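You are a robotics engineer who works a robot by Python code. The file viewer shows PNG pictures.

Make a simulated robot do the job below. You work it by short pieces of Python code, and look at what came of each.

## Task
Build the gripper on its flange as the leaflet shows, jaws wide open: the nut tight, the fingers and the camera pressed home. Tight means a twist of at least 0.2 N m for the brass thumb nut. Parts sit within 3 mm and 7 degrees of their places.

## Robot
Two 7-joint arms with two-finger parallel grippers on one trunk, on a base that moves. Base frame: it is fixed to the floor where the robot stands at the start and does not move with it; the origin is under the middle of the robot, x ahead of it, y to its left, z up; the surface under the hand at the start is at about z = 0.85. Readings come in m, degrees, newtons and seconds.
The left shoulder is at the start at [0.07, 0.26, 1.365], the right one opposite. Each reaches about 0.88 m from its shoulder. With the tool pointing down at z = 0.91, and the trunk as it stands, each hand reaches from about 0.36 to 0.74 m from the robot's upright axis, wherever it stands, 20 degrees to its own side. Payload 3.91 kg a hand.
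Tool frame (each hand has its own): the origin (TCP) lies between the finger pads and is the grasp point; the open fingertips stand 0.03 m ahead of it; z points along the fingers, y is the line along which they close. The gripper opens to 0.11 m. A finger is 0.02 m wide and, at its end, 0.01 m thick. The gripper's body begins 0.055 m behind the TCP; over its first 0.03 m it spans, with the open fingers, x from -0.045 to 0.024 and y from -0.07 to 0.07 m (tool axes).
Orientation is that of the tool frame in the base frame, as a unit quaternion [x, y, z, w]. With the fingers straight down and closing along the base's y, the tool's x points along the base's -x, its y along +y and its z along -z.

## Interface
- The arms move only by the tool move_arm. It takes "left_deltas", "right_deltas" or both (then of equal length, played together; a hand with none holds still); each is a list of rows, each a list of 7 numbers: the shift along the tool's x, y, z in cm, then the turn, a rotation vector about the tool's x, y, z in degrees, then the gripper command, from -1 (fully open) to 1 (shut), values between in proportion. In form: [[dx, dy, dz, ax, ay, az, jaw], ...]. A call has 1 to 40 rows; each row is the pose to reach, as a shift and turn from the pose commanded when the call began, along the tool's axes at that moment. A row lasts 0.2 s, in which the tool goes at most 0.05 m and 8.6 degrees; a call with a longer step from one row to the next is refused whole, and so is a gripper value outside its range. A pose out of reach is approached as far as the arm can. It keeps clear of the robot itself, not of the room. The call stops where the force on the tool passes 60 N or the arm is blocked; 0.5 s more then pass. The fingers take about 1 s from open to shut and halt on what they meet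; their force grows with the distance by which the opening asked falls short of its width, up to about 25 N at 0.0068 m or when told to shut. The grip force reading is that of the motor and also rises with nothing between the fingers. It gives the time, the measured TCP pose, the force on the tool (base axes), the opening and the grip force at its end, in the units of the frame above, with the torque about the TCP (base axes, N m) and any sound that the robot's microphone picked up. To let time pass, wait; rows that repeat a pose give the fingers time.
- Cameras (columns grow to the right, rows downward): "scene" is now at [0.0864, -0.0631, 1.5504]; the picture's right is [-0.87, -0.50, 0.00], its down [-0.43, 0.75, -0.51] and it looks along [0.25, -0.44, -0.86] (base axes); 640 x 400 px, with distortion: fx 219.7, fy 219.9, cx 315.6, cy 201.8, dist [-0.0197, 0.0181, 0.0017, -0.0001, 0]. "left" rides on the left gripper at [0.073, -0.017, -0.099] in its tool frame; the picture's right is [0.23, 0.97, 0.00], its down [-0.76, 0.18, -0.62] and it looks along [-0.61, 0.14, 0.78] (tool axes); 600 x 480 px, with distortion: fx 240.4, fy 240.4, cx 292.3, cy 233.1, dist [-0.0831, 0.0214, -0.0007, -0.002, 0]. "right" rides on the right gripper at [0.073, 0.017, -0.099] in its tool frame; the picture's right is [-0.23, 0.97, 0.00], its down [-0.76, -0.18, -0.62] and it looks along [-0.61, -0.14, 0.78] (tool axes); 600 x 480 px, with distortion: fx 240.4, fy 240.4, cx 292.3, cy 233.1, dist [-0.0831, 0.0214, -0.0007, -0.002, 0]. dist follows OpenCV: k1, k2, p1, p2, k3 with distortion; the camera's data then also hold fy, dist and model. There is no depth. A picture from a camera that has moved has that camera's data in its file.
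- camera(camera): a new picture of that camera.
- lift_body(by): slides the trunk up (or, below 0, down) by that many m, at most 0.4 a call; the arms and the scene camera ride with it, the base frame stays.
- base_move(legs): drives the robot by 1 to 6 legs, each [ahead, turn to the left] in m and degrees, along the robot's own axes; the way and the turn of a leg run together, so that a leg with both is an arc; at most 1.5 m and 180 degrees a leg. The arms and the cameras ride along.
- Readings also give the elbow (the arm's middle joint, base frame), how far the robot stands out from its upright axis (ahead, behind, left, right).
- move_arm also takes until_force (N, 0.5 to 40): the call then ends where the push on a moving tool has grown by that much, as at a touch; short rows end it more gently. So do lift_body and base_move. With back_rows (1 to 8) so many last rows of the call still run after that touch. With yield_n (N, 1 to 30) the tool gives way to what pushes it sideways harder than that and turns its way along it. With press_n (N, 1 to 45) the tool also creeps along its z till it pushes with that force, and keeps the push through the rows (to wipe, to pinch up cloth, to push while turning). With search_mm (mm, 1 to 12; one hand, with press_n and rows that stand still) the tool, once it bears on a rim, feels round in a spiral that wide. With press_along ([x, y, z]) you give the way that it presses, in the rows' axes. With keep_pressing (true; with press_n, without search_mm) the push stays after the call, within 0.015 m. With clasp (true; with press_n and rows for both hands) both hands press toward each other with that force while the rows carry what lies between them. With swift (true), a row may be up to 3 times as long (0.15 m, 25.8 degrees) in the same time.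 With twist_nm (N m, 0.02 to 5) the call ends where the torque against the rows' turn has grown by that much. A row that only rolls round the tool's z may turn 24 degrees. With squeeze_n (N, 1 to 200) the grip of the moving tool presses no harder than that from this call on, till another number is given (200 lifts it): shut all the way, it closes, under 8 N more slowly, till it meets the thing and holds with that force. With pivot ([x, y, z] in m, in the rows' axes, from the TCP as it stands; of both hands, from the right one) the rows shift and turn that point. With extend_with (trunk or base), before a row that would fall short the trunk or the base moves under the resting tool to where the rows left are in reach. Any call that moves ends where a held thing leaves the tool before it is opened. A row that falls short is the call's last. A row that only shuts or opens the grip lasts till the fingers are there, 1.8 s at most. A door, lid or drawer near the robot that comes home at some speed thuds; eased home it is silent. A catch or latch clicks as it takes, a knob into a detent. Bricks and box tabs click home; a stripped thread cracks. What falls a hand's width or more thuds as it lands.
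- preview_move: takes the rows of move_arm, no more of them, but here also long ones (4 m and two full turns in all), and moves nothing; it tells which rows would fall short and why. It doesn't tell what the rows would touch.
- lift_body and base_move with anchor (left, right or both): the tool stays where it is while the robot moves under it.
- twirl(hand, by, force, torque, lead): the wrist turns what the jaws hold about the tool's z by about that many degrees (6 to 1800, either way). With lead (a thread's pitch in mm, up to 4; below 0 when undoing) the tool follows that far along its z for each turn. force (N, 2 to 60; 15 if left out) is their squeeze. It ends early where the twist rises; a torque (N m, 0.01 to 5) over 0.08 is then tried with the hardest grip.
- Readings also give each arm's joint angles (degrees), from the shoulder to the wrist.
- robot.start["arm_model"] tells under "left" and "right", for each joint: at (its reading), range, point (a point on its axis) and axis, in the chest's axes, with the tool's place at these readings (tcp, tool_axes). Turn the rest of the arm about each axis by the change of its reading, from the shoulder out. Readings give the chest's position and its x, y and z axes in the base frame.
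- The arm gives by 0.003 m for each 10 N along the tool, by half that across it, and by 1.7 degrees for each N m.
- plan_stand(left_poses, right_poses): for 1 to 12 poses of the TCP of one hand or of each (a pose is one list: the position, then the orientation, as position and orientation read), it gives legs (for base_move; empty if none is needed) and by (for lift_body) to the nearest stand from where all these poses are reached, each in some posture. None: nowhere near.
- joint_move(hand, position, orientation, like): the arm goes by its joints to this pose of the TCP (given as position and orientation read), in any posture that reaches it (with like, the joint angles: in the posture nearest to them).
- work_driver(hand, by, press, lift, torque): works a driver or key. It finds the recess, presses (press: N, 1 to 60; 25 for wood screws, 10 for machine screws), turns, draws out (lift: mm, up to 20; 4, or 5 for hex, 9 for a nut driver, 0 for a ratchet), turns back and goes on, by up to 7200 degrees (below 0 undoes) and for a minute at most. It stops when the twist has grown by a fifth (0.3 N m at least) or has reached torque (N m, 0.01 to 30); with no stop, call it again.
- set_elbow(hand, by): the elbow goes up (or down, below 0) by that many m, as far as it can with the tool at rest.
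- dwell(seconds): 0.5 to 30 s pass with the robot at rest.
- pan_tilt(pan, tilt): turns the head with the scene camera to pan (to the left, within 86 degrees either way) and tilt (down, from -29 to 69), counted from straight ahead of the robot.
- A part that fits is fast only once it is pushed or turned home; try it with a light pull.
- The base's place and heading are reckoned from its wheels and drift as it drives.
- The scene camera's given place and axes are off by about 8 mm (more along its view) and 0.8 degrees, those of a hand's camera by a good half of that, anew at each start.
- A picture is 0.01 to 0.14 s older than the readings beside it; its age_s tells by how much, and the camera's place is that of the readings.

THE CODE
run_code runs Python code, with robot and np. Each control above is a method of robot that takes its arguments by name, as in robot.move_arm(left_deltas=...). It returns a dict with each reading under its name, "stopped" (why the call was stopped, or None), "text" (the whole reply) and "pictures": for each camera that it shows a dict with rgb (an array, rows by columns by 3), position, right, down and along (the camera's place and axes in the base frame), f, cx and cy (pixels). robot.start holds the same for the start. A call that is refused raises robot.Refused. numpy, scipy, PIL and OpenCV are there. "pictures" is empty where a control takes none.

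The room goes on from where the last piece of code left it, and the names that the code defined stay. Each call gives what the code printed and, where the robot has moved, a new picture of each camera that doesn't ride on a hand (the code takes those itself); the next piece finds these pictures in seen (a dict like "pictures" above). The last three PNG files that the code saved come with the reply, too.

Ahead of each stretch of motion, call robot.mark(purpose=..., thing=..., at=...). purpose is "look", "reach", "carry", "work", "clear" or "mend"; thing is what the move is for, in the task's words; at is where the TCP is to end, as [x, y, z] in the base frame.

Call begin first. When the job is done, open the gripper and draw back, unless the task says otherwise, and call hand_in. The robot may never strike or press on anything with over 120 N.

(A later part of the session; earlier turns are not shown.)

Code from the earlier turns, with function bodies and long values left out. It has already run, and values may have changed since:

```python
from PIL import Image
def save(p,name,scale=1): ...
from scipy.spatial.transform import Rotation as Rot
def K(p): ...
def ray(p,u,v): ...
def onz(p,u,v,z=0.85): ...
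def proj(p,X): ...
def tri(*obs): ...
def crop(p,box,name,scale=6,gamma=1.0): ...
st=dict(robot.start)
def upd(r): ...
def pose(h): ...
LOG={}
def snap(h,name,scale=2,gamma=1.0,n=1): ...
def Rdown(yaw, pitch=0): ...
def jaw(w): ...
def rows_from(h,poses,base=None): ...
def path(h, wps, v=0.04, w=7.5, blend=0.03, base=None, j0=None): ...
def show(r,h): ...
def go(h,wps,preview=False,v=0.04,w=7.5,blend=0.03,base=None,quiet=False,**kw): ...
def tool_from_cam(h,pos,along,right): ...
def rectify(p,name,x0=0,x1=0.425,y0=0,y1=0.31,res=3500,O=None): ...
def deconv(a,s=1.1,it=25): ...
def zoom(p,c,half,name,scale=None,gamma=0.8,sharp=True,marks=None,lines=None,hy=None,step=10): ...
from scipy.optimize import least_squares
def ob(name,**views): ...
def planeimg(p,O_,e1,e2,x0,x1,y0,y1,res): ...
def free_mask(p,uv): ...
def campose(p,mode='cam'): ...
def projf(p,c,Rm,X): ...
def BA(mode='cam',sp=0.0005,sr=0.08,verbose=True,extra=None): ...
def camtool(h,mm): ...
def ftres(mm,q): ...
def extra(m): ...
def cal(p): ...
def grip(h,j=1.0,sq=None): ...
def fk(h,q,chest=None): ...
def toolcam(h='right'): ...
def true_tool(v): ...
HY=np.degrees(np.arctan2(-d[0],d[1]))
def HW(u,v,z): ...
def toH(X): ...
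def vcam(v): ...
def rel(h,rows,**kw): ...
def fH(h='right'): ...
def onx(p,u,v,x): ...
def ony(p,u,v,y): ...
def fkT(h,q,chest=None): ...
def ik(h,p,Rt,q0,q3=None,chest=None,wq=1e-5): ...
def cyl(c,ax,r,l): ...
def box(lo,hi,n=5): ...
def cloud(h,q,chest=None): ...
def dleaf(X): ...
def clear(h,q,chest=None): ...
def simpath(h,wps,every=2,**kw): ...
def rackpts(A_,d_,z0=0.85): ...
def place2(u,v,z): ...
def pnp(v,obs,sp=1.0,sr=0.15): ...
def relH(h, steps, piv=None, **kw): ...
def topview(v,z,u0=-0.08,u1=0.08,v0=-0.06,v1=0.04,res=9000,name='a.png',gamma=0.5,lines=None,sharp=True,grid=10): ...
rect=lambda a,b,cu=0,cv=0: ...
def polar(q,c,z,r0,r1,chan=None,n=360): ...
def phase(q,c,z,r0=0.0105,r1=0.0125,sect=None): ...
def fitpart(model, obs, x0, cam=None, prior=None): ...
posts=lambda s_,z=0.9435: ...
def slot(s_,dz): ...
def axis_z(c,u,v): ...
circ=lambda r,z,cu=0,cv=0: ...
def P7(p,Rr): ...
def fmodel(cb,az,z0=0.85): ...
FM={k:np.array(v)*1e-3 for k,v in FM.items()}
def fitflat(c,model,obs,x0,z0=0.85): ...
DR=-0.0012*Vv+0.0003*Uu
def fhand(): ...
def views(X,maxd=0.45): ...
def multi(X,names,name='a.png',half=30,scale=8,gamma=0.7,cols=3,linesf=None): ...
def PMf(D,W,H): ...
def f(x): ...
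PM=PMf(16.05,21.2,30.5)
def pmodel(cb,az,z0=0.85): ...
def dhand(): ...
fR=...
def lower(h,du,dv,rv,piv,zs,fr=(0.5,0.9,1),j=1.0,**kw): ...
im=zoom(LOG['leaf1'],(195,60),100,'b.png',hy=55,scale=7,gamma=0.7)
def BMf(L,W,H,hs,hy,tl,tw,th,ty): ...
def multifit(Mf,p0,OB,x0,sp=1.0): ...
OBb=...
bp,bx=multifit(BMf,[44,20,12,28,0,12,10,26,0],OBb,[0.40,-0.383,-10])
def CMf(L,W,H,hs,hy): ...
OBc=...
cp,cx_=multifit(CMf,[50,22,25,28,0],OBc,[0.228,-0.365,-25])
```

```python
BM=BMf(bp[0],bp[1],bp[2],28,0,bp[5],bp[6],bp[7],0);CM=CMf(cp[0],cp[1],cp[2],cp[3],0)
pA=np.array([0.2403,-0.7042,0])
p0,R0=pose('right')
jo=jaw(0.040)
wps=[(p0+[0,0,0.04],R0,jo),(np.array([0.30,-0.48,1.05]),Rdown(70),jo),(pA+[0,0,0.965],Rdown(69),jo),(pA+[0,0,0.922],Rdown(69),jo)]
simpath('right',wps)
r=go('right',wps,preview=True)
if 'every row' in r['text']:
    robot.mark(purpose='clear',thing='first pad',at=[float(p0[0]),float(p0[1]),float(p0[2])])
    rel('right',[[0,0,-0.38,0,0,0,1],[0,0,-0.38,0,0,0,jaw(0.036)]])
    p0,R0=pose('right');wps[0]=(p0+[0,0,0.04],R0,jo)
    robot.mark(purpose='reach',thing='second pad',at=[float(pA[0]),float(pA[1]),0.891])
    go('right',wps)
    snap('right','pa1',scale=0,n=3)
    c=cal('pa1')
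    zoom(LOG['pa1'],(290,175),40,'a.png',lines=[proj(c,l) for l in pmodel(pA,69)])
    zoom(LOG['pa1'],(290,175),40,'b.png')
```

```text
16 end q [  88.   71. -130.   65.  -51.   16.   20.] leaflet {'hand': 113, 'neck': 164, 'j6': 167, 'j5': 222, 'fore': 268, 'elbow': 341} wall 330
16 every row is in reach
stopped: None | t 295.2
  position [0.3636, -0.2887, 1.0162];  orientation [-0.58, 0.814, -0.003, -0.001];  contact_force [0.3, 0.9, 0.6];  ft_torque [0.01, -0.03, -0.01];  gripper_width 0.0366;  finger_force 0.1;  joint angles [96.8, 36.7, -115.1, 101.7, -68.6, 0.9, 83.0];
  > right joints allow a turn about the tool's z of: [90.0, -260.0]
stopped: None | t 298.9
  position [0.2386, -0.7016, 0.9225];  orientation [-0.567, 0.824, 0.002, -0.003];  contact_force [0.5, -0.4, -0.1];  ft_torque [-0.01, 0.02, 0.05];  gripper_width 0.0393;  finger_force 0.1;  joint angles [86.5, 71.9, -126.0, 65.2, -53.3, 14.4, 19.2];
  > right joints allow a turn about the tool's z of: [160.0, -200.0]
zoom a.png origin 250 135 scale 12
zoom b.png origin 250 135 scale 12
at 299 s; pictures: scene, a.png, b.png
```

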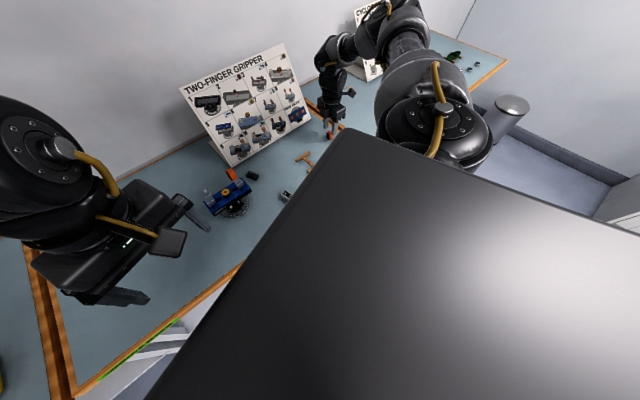

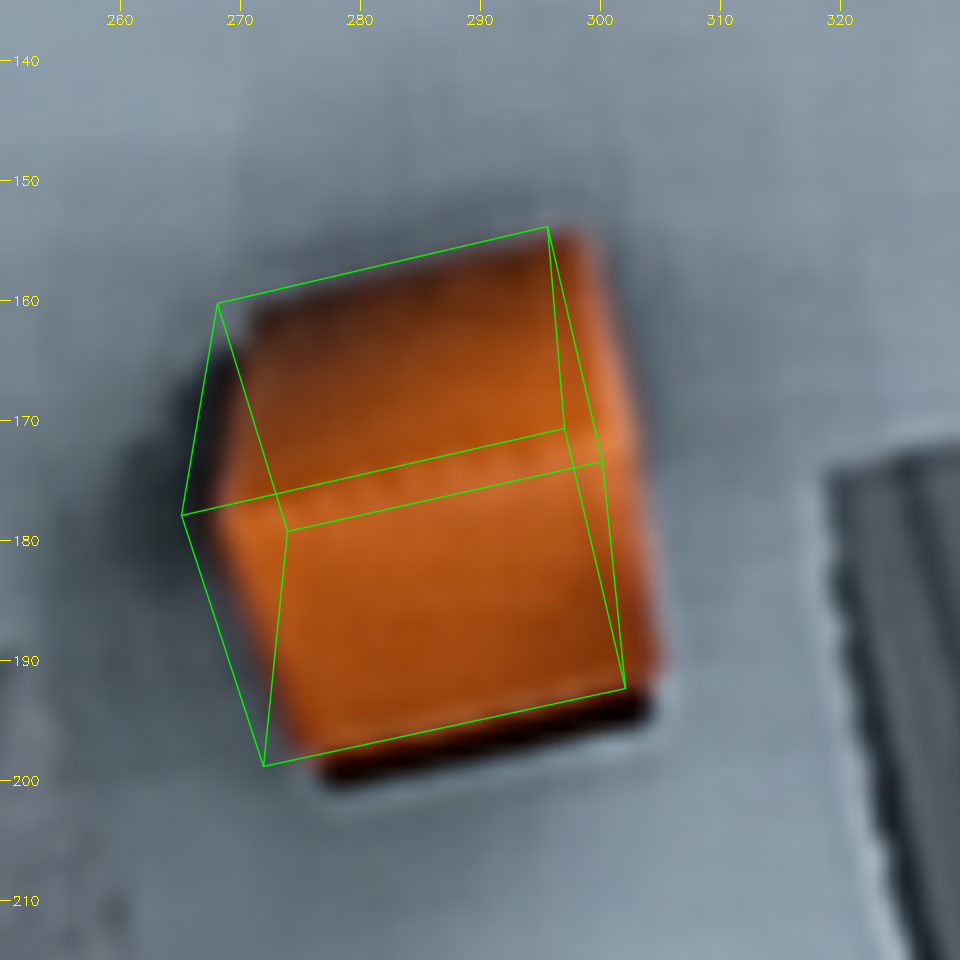

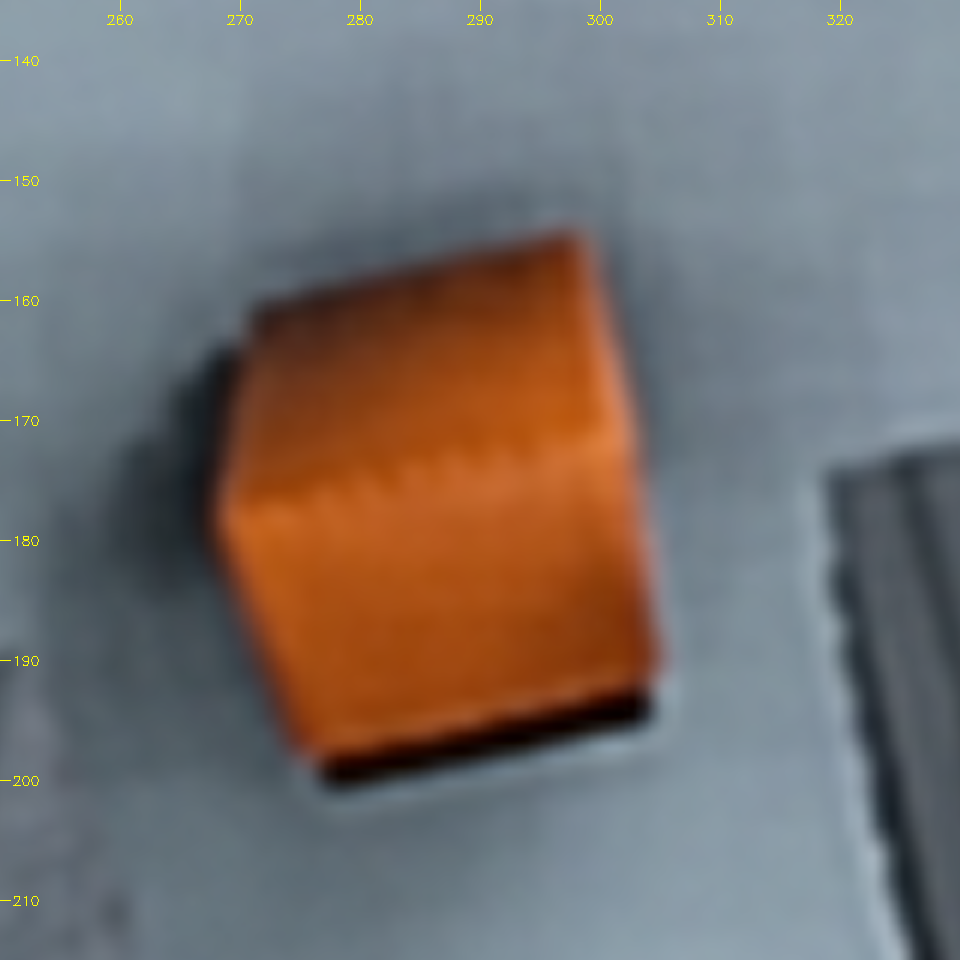

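```python
obs={'tOR':(267.8,177.5),'tOL':(301,170.4),'tIL':(305.4,191.6),'tIR':(274.5,198.7),'gOR':(270.8,160.6),'gOL':(298.6,154)}
x=fitflat(cal('pa1'),PM,obs,[pA[0],pA[1],69])
p0,R0=pose('right');print(p0,(R0*Rdown(x[2]).inv()).as_rotvec(degrees=True))
g=np.array([x[0],x[1],0.8912]);Rg=Rdown(x[2])
go('right',[(np.array([x[0],x[1],0.912]),Rg,jaw(0.036)),(g,Rg,jaw(0.032))],v=0.02,blend=0.005)
grip('right',1.0)
snap('right','pa3',scale=0,n=3)
zoom(LOG['pa3'],(290,200),40,'a.png',lines=dhand())
zoom(LOG['pa3'],(290,200),40,'b.png')
```

```text
fit [ 0.2385 -0.7031 68.8392] res [ 0.5  0.2 -0.7  0.1 -0.2  0.6  0.5 -0.1  0.1 -0.6 -0.1 -0.3]
[ 0.2386 -0.7016  0.9225] [-0.0053  0.413   0.225 ]
stopped: None | t 300.0
  position [0.2382, -0.7046, 0.8902];  orientation [-0.562, 0.827, -0.002, 0.0];  contact_force [-0.9, -0.2, 0.6];  ft_torque [-0.02, 0.01, 0.01];  gripper_width 0.0325;  finger_force 0.0;  joint angles [79.7, 69.8, -125.2, 61.9, -47.2, 16.0, 21.0];
  > right joints allow a turn about the tool's z of: [170.0, -200.0]
stopped: None | t 300.8
  position [0.2387, -0.7043, 0.8911];  orientation [-0.562, 0.827, -0.002, 0.0];  contact_force [0.1, 0.3, 0.0];  ft_torque [-0.04, 0.0, 0.0];  gripper_width 0.0214;  finger_force 25.0;  joint angles [79.8, 69.8, -125.2, 61.8, -47.3, 16.0, 20.9];
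  > right joints allow a turn about the tool's z of: [170.0, -200.0]
zoom a.png origin 250 160 scale 12
zoom b.png origin 250 160 scale 12
at 301 s; pictures: scene, a.png, b.png
```

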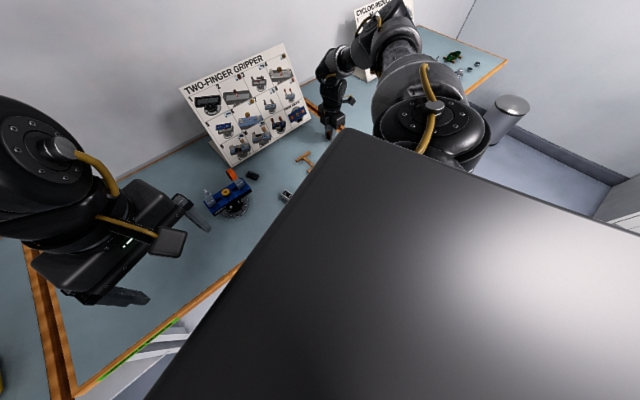

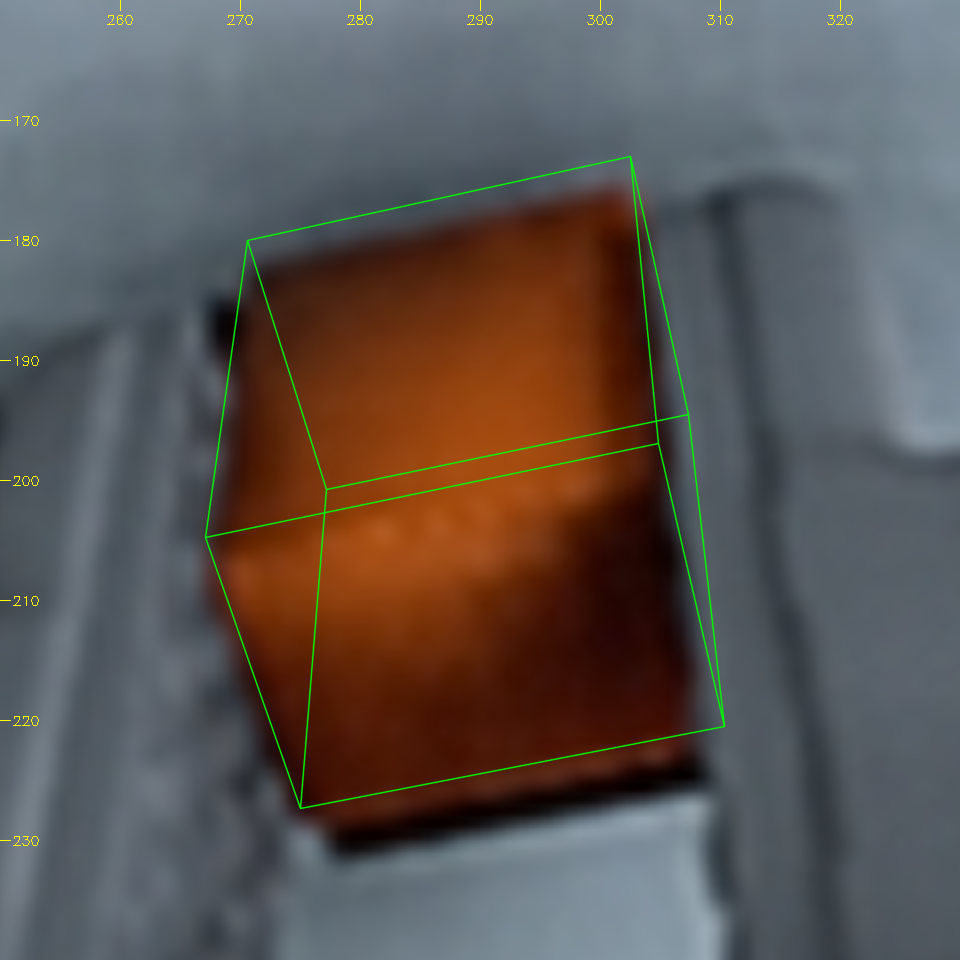

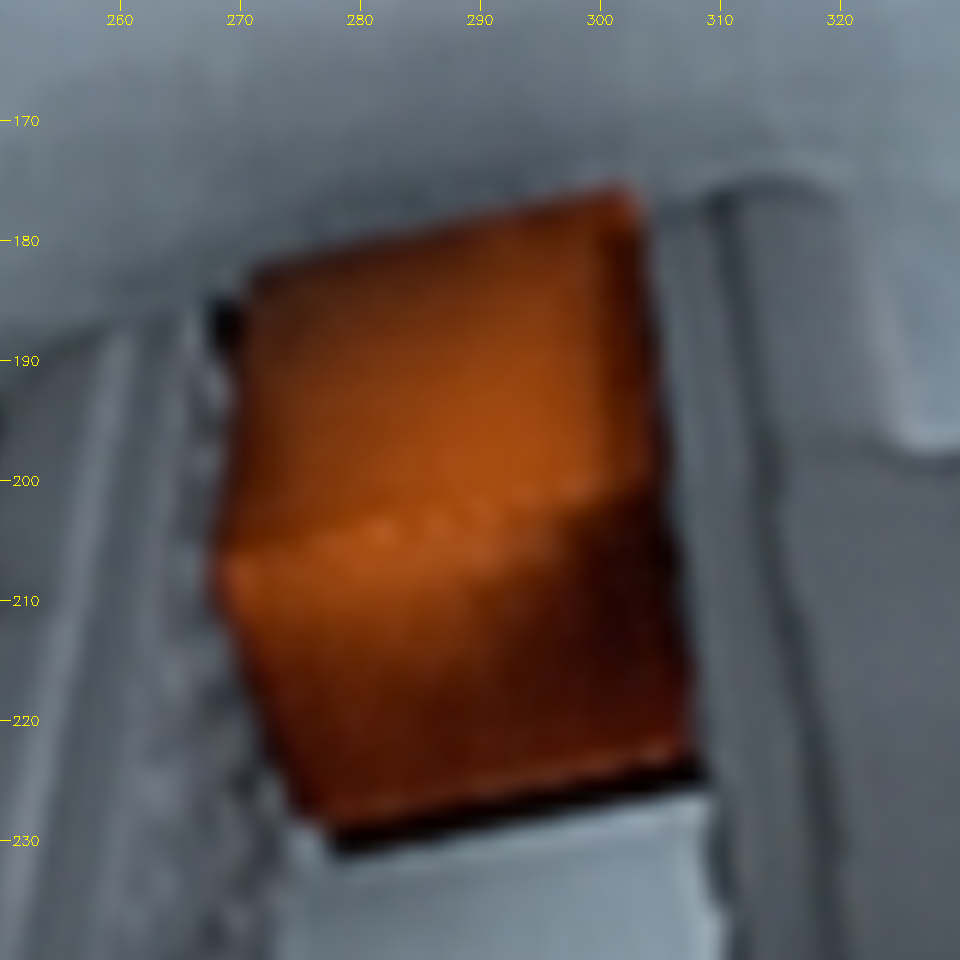

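```python
obs={'tOR':(267.3,206.9),'tOL':(305.1,199),'tIR':(275,229.3),'gOR':(270.9,182.3),'gOL':(303,175.2)}
d_t,d_R=fitpart(PM,obs,(np.array([0,0,0.0412]),Rot.from_matrix(np.diag([-1,1,-1.]))),prior=[3,0.7,1,0.3,0.3,0.5])
print(d_t,d_R.as_matrix().round(3))
Rp=Rdown(HY+270)
off=Rp.apply([d_t[0],d_t[1],0])
tgt=HW(-0.0455,0,1.0095+d_t[2])-off+DR
print(tgt,toH(tgt))
p0,R0=pose('right')
wps=[(p0+[0,0,0.04],R0,1),(np.array([0.275,-0.52,1.04]),Rdown(140),1),(HW(-0.02,-0.045,1.075),Rdown(230),1),(tgt+[0,0,0.016],Rp,1),(tgt,Rp,1)]
simpath('right',wps)
r=go('right',wps,preview=True,w=8.2)
if 'every row' in r['text']:
    robot.mark(purpose='carry',thing='second pad',at=[float(tgt[0]),float(tgt[1]),1.018])
    go('right',wps,w=8.2)
    snap('right','pa4',scale=0,n=3)
    c=cal('pa4')
    zoom(LOG['pa4'],(280,165),70,'a.png',lines=dhand()+[proj(c,l) for l in fR(-1)],gamma=0.6)
    zoom(LOG['pa4'],(280,165),70,'b.png',gamma=0.6)
```

```text
part d [-1.65  0.12 -0.   -0.09 -0.14  0.12] rms 0.21
[-0.0016  0.0001  0.0412] [[-1.    -0.002  0.002]
 [-0.002  1.    -0.002]
 [-0.002 -0.002 -1.   ]]
[ 0.3937 -0.2018  1.0507] [-0.0468 -0.0013  1.0507]
28 end q [ 103.   23. -120.   96.  -64.   10.  -88.] leaflet {'hand': 109, 'neck': 157, 'j6': 160, 'j5': 215, 'fore': 259, 'elbow': 351} wall 325
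26 right hand would fall short: row 25, 26 (row 25: joint 5, 7 at its end (1 is at the shoulder); short by 0.003 m and 94.0 degrees; another posture of the arm reaches the last pose; with extend_with the robot looks for a place from which the rows are in reach)
at 301 s; pictures: scene
```

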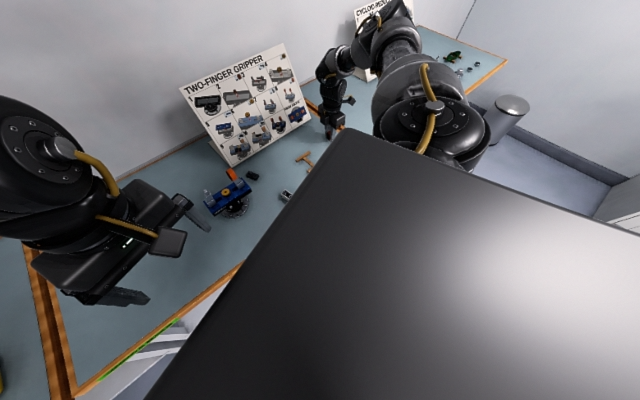

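```python
def rows_from(h,poses,base=None):
    p0,R0=base if base is not None else pose(h)
    out=[];prev=np.zeros(3)
    for p,Rr,j in poses:
        v=np.degrees((R0.inv()*Rr).as_rotvec());n=np.linalg.norm(v)
        if n>90:
            alt=v*(n-360)/n
            if np.linalg.norm(alt-prev)<np.linalg.norm(v-prev): v=alt
        prev=v
        out.append([*(R0.inv().apply(p-p0)*100),*v,j])
    return [[float(x) for x in r] for r in out]
print(np.round(rows_from('right',path('right',wps,w=8.2))[-5:],2))
r=go('right',wps,preview=True,w=8.2)
if 'every row' in r['text']:
    robot.mark(purpose='carry',thing='second pad',at=[float(tgt[0]),float(tgt[1]),1.018])
    go('right',wps,w=8.2)
    snap('right','pa4',scale=0,n=3)
    c=cal('pa4')
    zoom(LOG['pa4'],(280,165),70,'a.png',lines=dhand()+[proj(c,l) for l in fR(-1)],gamma=0.6)
    zoom(LOG['pa4'],(280,165),70,'b.png',gamma=0.6)
```

```text
[[ -49.11    7.86  -18.39    0.14   -0.3  -161.36    1.  ]
 [ -50.61    6.68  -18.21    0.16   -0.3  -169.44    1.  ]
 [ -51.71    5.05  -17.82    0.19   -0.3  -177.51    1.  ]
 [ -52.37    4.06  -17.03    0.21   -0.3  -182.31    1.  ]
 [ -52.39    4.04  -16.09    0.21   -0.3  -182.31    1.  ]]
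26 every row is in reach
stopped: None | t 306.5
  position [0.3904, -0.2032, 1.0525];  orientation [0.814, 0.58, 0.006, -0.002];  contact_force [0.4, -0.4, 0.1];  ft_torque [0.0, 0.01, -0.02];  gripper_width 0.0214;  finger_force 25.4;  joint angles [102.2, 24.0, -116.7, 96.7, -66.7, 8.4, -89.1];
  > right joints allow a turn about the tool's z of: [260.0, -90.0]
zoom a.png origin 210 95 scale 7
zoom b.png origin 210 95 scale 7
at 307 s; pictures: scene, a.png, b.png
```

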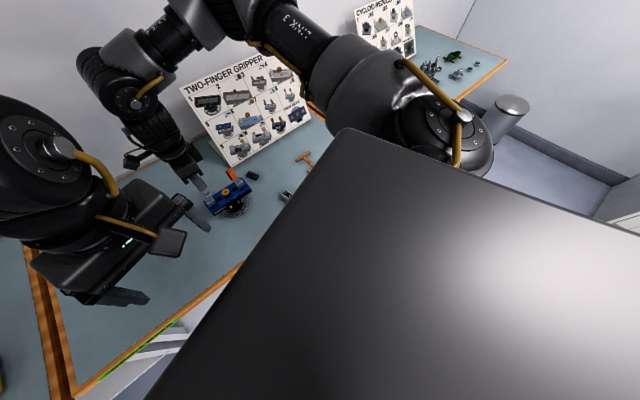

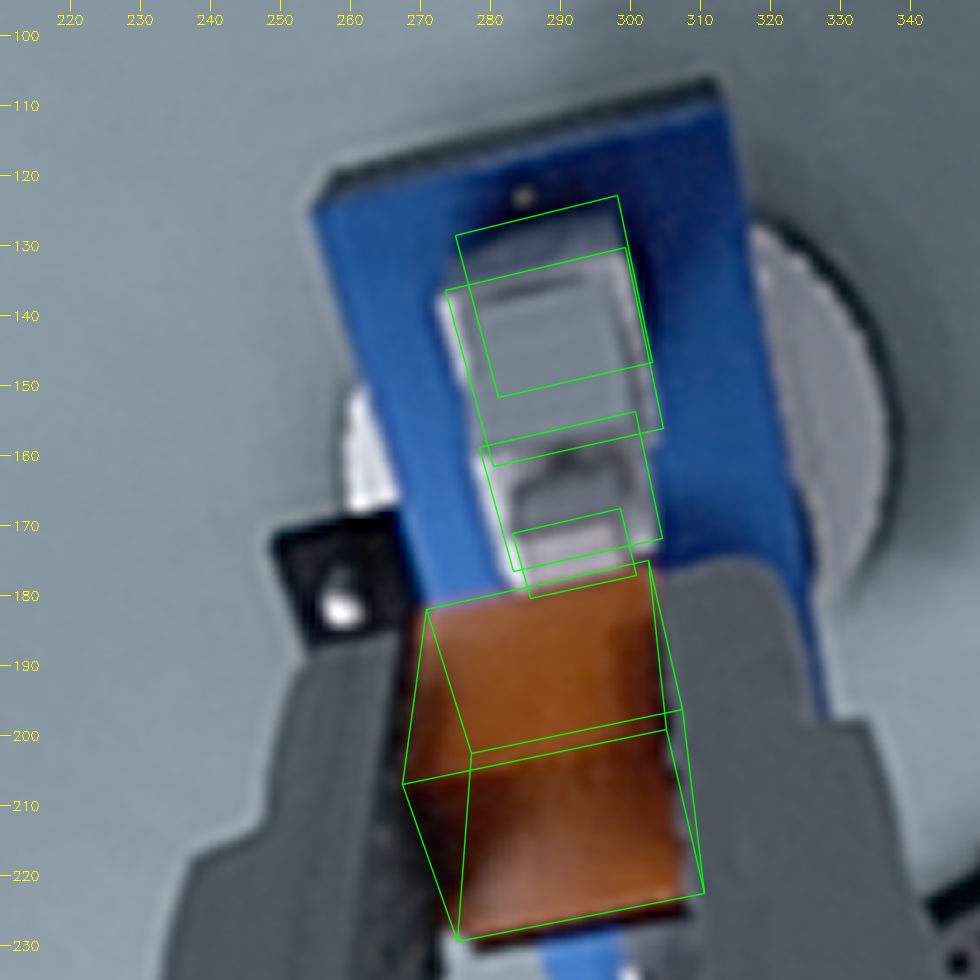

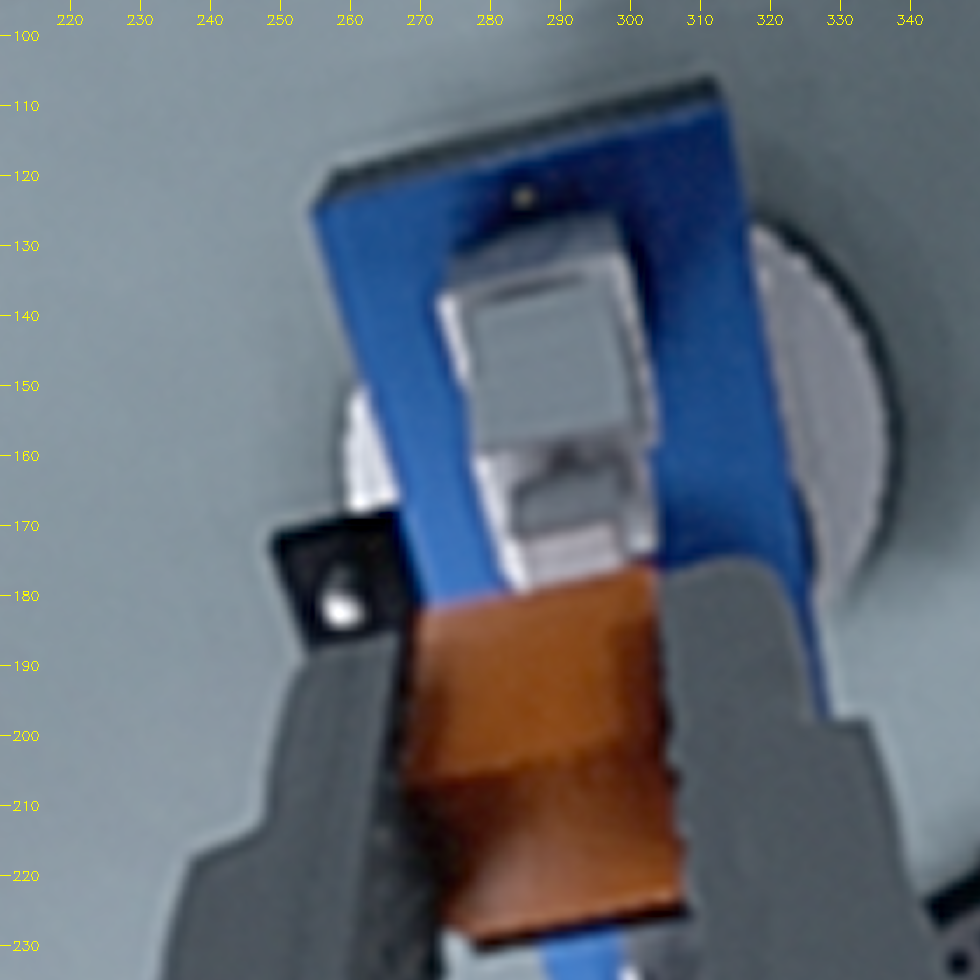

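```python
t,Rr=pnp('pa4',{'pNL':(254.2,124.8),'pFL':(313.4,110),'dowL':(284.8,123),'spL':(258.7,182)},sp=1.5)
c=cal('pa4')
obs={'gOL':(297.8,124.6),'bOL':(299,131),'bOR':(272.3,137.3),'sOR':(277.6,160),'sIL':(304.2,173.3),'tOL':(298,169.3),'tOR':(283,172.5)}
xf=fitflat(c,FM,obs,[*HW(-0.0528,0,0)[:2],HY-90],z0=0.9265)
ten=np.array([xf[0],xf[1],0.9265])+Rot.from_euler('z',HY-90,degrees=True).apply([0.00725,0,0.066])
print('finger',toH([xf[0],xf[1],0])*1e3,'tenon',toH(ten)*1e3)
print('pad bottom',toH(t+Rr.apply(d_t))*1e3,'rot err',(Rr*d_R*Rot.from_euler('z',-(HY-90),degrees=True)).as_rotvec(degrees=True))
zoom(LOG['pa4'],(290,160),35,'a.png',lines=dhand()+[proj(c,l) for l in fmodel(xf[:2],xf[2],0.9265)],gamma=0.8)
```

```text
pnp d [ 2.44  0.31  0.73  0.02 -0.06 -0.02] res [-0.5  0.1  0.6 -0.1  0.1 -0.  -0.  -0.1]
fit [   0.3971   -0.197  -109.5523] res [-0.1 -0.4 -0.3  0.7  0.9  0.4  0.3  0.  -0.3 -0.3 -0.  -0.4 -0.4 -0.2]
finger [-52.5054   0.3537   0.    ] tenon [-45.2554   0.3537 992.5   ]
pad bottom [ -44.3897   -1.4091 1012.0198] rot err [ 0.4427 -0.5274  0.0968]
zoom a.png origin 255 125 scale 14
at 307 s; pictures: a.png
```

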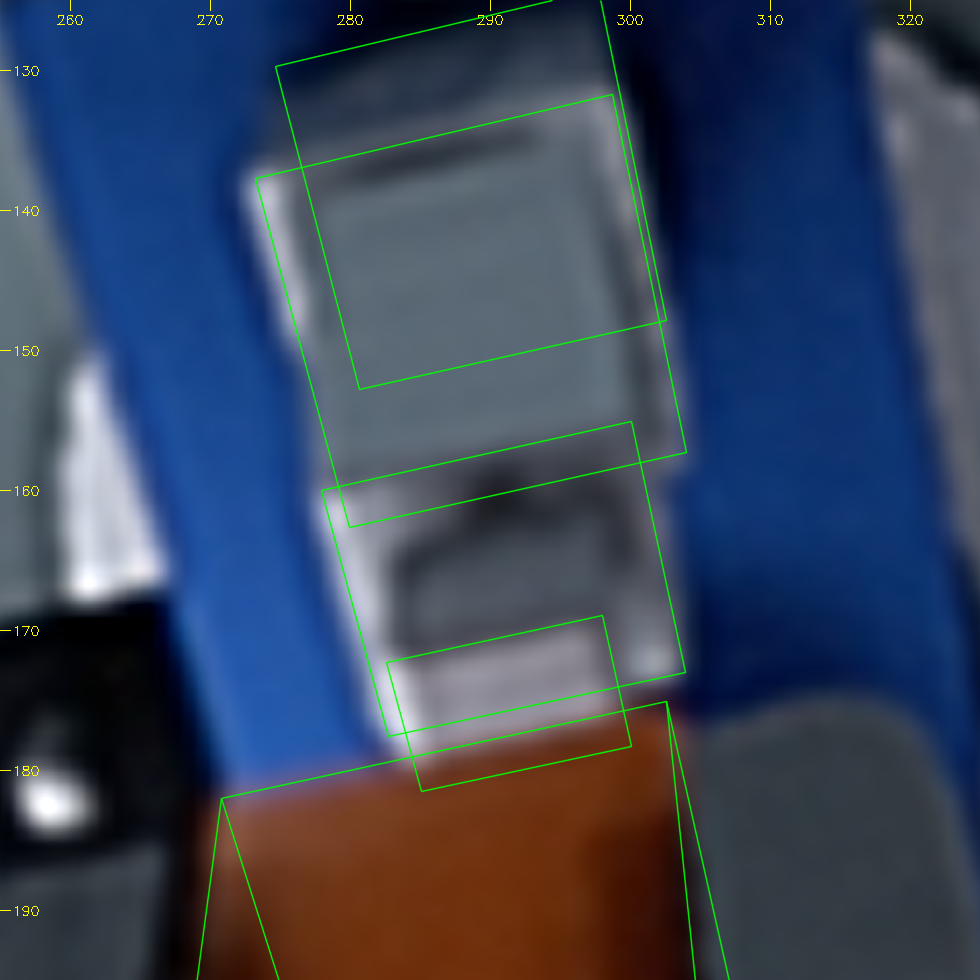

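```python
r=lower('right',-0.8,1.5,[-0.4,0.5,0],d_t,[4,9,14,18,22,26,30,34,37,39],until_force=5)
snap('right','pa5',scale=0,n=3)
zoom(LOG['pa5'],(290,170),70,'a.png',lines=dhand(),gamma=0.7)
```

```text
stopped: stopped in row 10 (right hand): the force on the tool changed by as much as was asked; the commanded pose now lies on the row's line, as far along as the tool got | t 309.2
  position [0.3943, -0.2018, 1.0182];  orientation [0.815, 0.579, -0.003, -0.003];  contact_force [0.7, 0.5, 0.4];  ft_torque [0.04, 0.0, 0.0];  gripper_width 0.0214;  finger_force 25.2;  joint angles [98.3, 22.6, -118.0, 93.1, -65.1, 6.9, -90.9];
  > right joints allow a turn about the tool's z of: [270.0, -90.0]
  > stopped in row 10 (right hand): the force on the tool changed by as much as was asked; the commanded pose now lies on the row's line, as far along as the tool got
  H pos [ -47.    -0.7 1018.2] force UVz [-0.7  0.5  0.4]
zoom a.png origin 220 100 scale 7
at 309 s; pictures: scene, a.png
```

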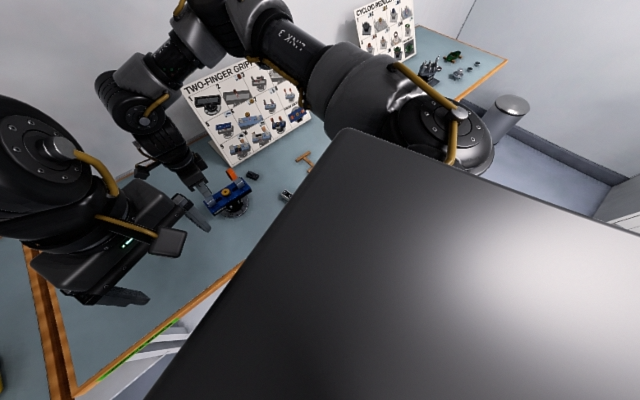

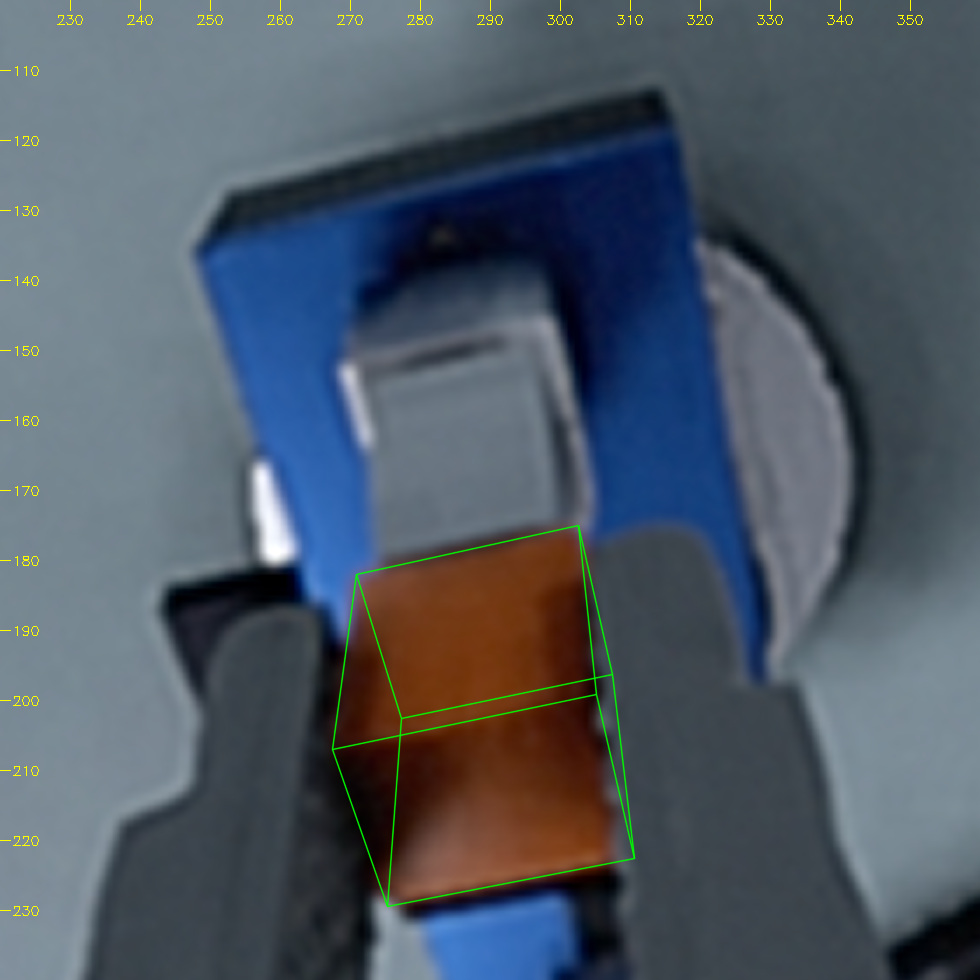

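```python
def bmodel(M,cb,az,z0=0.85,ten=True):
    Rz=Rot.from_euler('z',az,degrees=True);o=np.array([cb[0],cb[1],z0])
    ring=lambda a:np.array([o+Rz.apply(M[a+k]) for k in ['E+','E-','W-','W+','E+']])
    L=[ring(''),ring('g')]+([ring('t')] if ten else [])
    for k in('hE','hW'):
        L.append(np.array([o+Rz.apply(M[k]+0.003*np.array([np.cos(a),np.sin(a),0])) for a in np.linspace(0,2*np.pi,13)]))
    return L
pK=np.array([bx[0],bx[1],0])+DR
p0,R0=pose('right')
jo=jaw(0.064)
wps=[(p0+[0,0,0.042],R0,jaw(0.04)),(np.array([0.385,-0.30,1.075]),Rdown(185),jaw(0.05)),(pK+[0,0,1.03],Rdown(135),jo),(pK+[0,0,0.955],Rdown(95.6),jo),(pK+[0,0,0.925],Rdown(95.6),jo)]
simpath('right',wps,w=8.2)
r=go('right',wps,preview=True,w=8.2)
```

```text
24 end q [  82.   42. -108.   80.  -66.   -2.   33.] leaflet {'hand': 68, 'neck': 120, 'j6': 126, 'j5': 152, 'fore': 193, 'elbow': 323} wall 258
24 every row is in reach
at 309 s; pictures: scene
```

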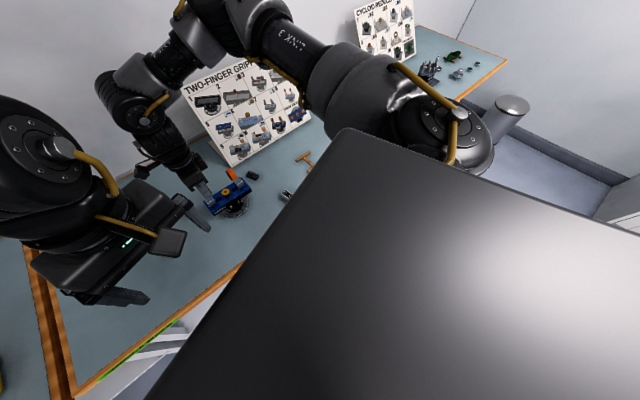

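```python
def boxpts(x,y,z,d=0.005):
    g=[np.linspace(a,b,max(2,int(np.ceil((b-a)/d))+1)) for a,b in(x,y,z)]
    P=np.stack(np.meshgrid(*g,indexing='ij'),-1).reshape(-1,3)
    m=np.zeros(len(P),bool)
    for i,(a,b) in enumerate((x,y,z)): m|=np.isclose(P[:,i],a)|np.isclose(P[:,i],b)
    return P[m]
HB={'body':boxpts((-0.045,0.024),(-0.07,0.07),(-0.085,-0.055)),'back':boxpts((-0.055,0.055),(-0.07,0.07),(-0.16,-0.085),0.008),'cam':boxpts((0.05,0.10),(-0.012,0.046),(-0.14,-0.083))}
def handpts(w):
    a=np.vstack([boxpts((-0.01,0.01),(w/2,w/2+0.011),(0.01,0.03)),boxpts((-0.012,0.012),(w/2,w/2+0.024),(-0.055,0.01))])
    return dict(HB,fing=np.vstack([a,a*[1,-1,1]]))
ASM={'padR':((0.035,0.054),(-0.011,0.011),(0.976,1.008)),'padL':((-0.054,-0.035),(-0.011,0.011),(0.976,1.008)),
     'finR':((0.038,0.064),(-0.011,0.011),(0.925,0.977)),'finL':((-0.064,-0.038),(-0.011,0.011),(0.925,0.977)),
     'hous':((-0.072,0.072),(-0.028,0.028),(0.895,0.9255)),'nut':((-0.012,0.012),(-0.012,0.012),(0.925,0.939))}
def asmclear(ps):
    W={}
    for p_,R_2,j in ps:
        for hk,P in handpts((1-j)*0.055 if j<0.99 else HELDW).items():
            Q=toH(p_-DR+R_2.apply(P))
            for ak,b in ASM.items():
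                b=np.array(b);d=np.linalg.norm(np.maximum(0,np.maximum(b[:,0]-Q,Q-b[:,1])),axis=1).min()
                W[hk+'-'+ak]=min(W.get(hk+'-'+ak,9),d)
    print({k:round(v*1e3,1) for k,v in sorted(W.items(),key=lambda a:a[1])[:7]})
HELDW=0.0436
asmclear(path('right',wps,w=8.2,j0=jaw(0.036))[2:])
asmclear([(pK+[0,0,0.8825],Rdown(95.6),jaw(0.056))])
asmclear([(HW(0,-0.0422,z_)+DR,Rdown(HY+180),jaw(0.056)) for z_ in(0.937,0.96,0.99)])
```

```text
{'back-padR': np.float64(24.0), 'fing-padL': np.float64(24.6), 'body-finR': np.float64(24.8), 'fing-padR': np.float64(25.2), 'body-padR': np.float64(33.7), 'back-finR': np.float64(36.1), 'fing-hous': np.float64(47.7)}
{'back-finR': np.float64(14.5), 'body-hous': np.float64(15.7), 'back-padR': np.float64(23.9), 'body-finR': np.float64(24.6), 'body-padR': np.float64(34.8), 'back-hous': np.float64(42.0), 'fing-hous': np.float64(46.2)}
{'fing-hous': np.float64(2.7), 'body-padL': np.float64(7.2), 'body-padR': np.float64(7.2), 'cam-padR': np.float64(12.0), 'back-padR': np.float64(14.0), 'back-padL': np.float64(14.0), 'body-finL': np.float64(16.6)}
at 309 s; pictures: none, as the robot has not moved
```

```python
p0,R0=pose('right')
robot.mark(purpose='clear',thing='second pad',at=[float(v) for v in p0])
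grip('right',jaw(0.036))
p0,R0=pose('right')
Rk=Rdown(95.6);pKg=pK-Rk.apply([0.002,0,0])
wps=[(p0+[0,0,0.042],R0,jaw(0.04)),(np.array([0.385,-0.30,1.075]),Rdown(185),jaw(0.05)),(pKg+[0,0,1.03],Rdown(135),jo),(pKg+[0,0,0.955],Rk,jo),(pKg+[0,0,0.922],Rk,jo)]
robot.mark(purpose='reach',thing='camera bracket',at=[float(pKg[0]),float(pKg[1]),0.883])
go('right',wps,w=8.2)
snap('right','k1',scale=0,n=3)
c=cal('k1')
zoom(LOG['k1'],(290,168),50,'a.png',lines=[proj(c,l) for l in bmodel(BM,pK,5.6)],gamma=0.5)
zoom(LOG['k1'],(290,168),50,'b.png',gamma=0.5)
```

```text
stopped: None | t 309.8
  position [0.3946, -0.2019, 1.0178];  orientation [0.815, 0.579, -0.004, -0.004];  contact_force [-0.5, 0.3, 0.1];  ft_torque [-0.02, -0.03, -0.03];  gripper_width 0.0365;  finger_force 0.0;  joint angles [98.3, 22.6, -118.0, 93.1, -65.0, 6.9, -90.9];
  > right joints allow a turn about the tool's z of: [270.0, -90.0]
stopped: None | t 314.7
  position [0.3971, -0.3761, 0.9219];  orientation [0.741, -0.672, 0.004, -0.001];  contact_force [0.1, 0.5, 1.0];  ft_torque [0.0, 0.01, 0.02];  gripper_width 0.0645;  finger_force 0.1;  joint angles [81.7, 41.0, -109.6, 79.6, -64.0, -2.1, 33.5];
  > right joints allow a turn about the tool's z of: [140.0, -220.0]
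zoom a.png origin 240 118 scale 10
zoom b.png origin 240 118 scale 10
at 315 s; pictures: scene, a.png, b.png
```

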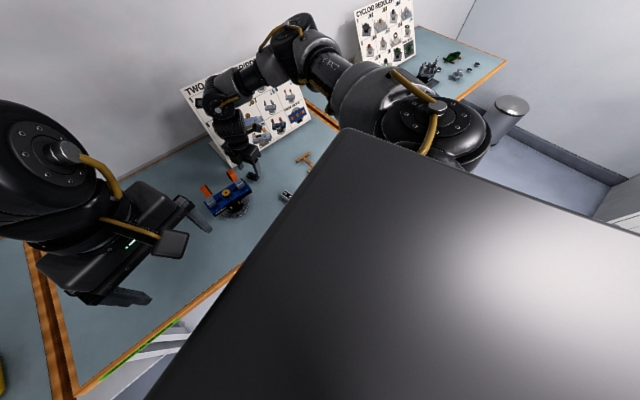

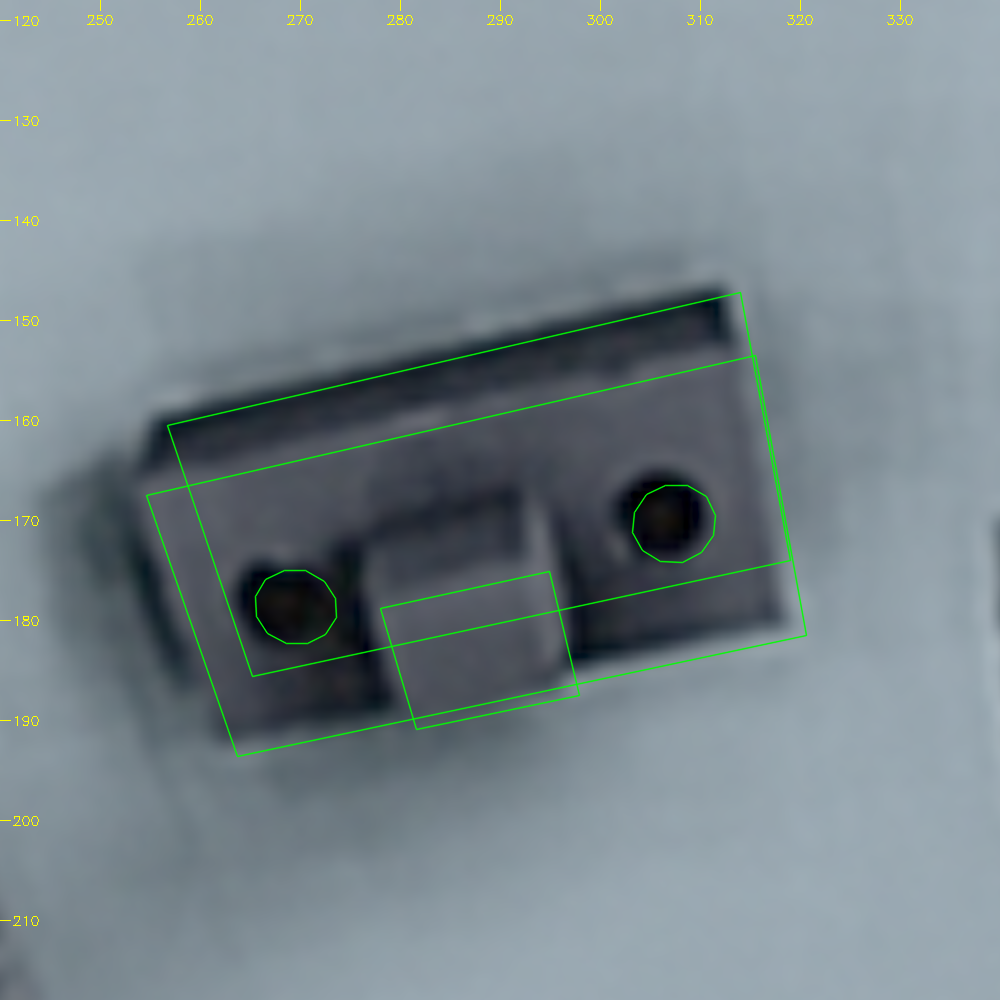

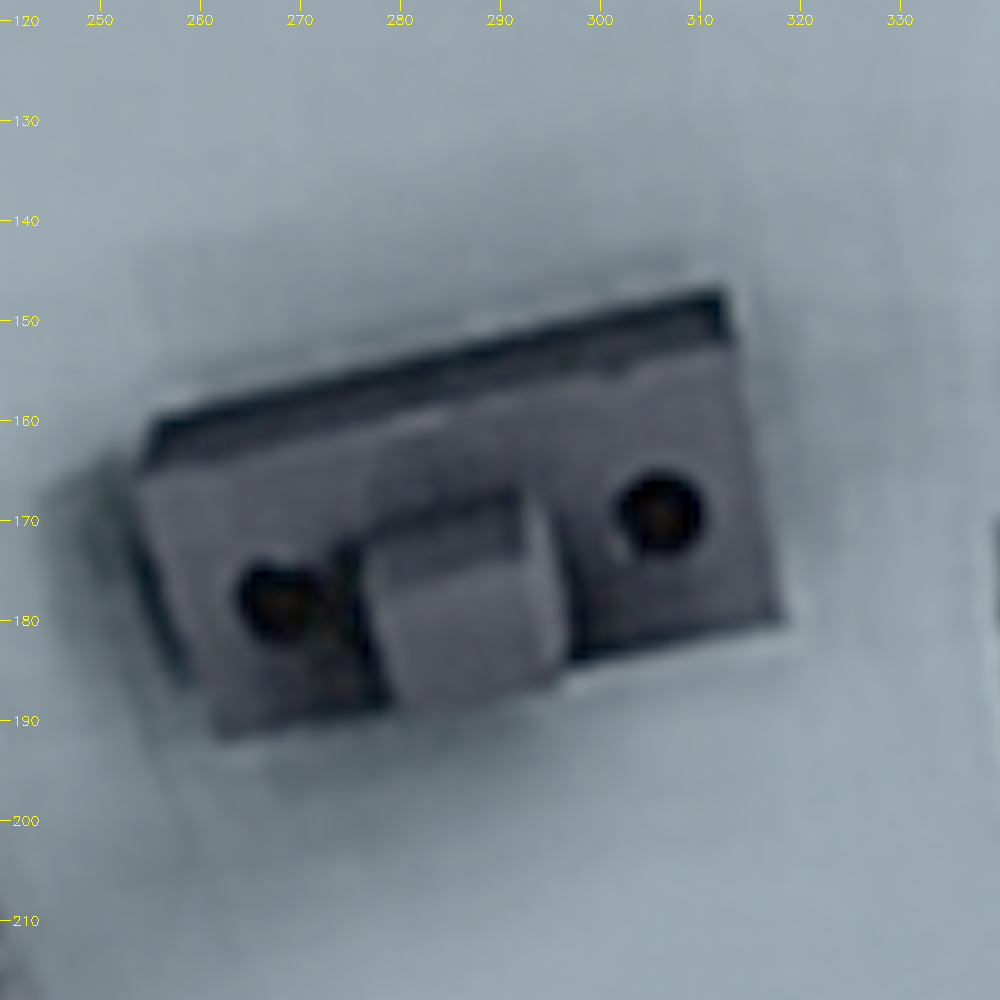

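```python
obs={'E-':(253.3,166),'W-':(313.9,152.6),'W+':(319,180.6),'E+':(262,192.6),'gE-':(255.7,159.6),'gW-':(312.8,146.4),'hE':(268.3,177.9),'hW':(306.1,169.3)}
x=fitflat(cal('k1'),BM,obs,[pK[0],pK[1],5.6])
Rg=Rdown(x[2]+90);g=np.array([x[0],x[1],0.8835])-Rg.apply([0.002,0,0])
p0,R0=pose('right');print(p0,g,(R0*Rg.inv()).as_rotvec(degrees=True))
r=go('right',[(g+[0,0,0.02],Rg,jaw(0.058)),(g,Rg,jaw(0.054))],v=0.02,blend=0.005)
if r['stopped'] is None and np.linalg.norm(st['right_contact_force'])<3:
    grip('right',1.0)
snap('right','k2',scale=0,n=3)
c=cal('k2')
zoom(LOG['k2'],(290,190),50,'a.png',lines=[proj(c,l) for l in bmodel(BM,x[:2],x[2])],gamma=0.5)
zoom(LOG['k2'],(290,190),50,'b.png',gamma=0.5)
```

```text
fit [ 0.3986 -0.3781  5.3293] res [-0.2  0.3  0.3 -0.   0.3  0.1  0.2  0.  -0.4 -0.2 -0.  -0.1 -0.2 -0.2 -0.1  0.2]
[ 0.3971 -0.3761  0.9219] [ 0.3984 -0.3761  0.8835] [-0.2239 -0.4159  0.262 ]
stopped: None | t 316.0
  position [0.398, -0.3754, 0.8827];  orientation [0.741, -0.671, -0.003, 0.002];  contact_force [0.0, -0.1, 0.2];  ft_torque [0.0, 0.02, 0.01];  gripper_width 0.055;  finger_force 0.1;  joint angles [77.3, 38.6, -110.2, 73.5, -60.6, -1.6, 30.4];
  > right joints allow a turn about the tool's z of: [150.0, -220.0]
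stopped: None | t 317.6
  position [0.3995, -0.3765, 0.8836];  orientation [0.738, -0.675, -0.003, 0.001];  contact_force [0.2, 0.7, 2.1];  ft_torque [0.01, 0.0, -0.01];  gripper_width 0.0431;  finger_force 24.7;  joint angles [77.2, 38.6, -110.0, 73.2, -60.5, -1.5, 30.7];
  > right joints allow a turn about the tool's z of: [150.0, -220.0]
zoom a.png origin 240 140 scale 10
zoom b.png origin 240 140 scale 10
at 318 s; pictures: scene, a.png, b.png
```

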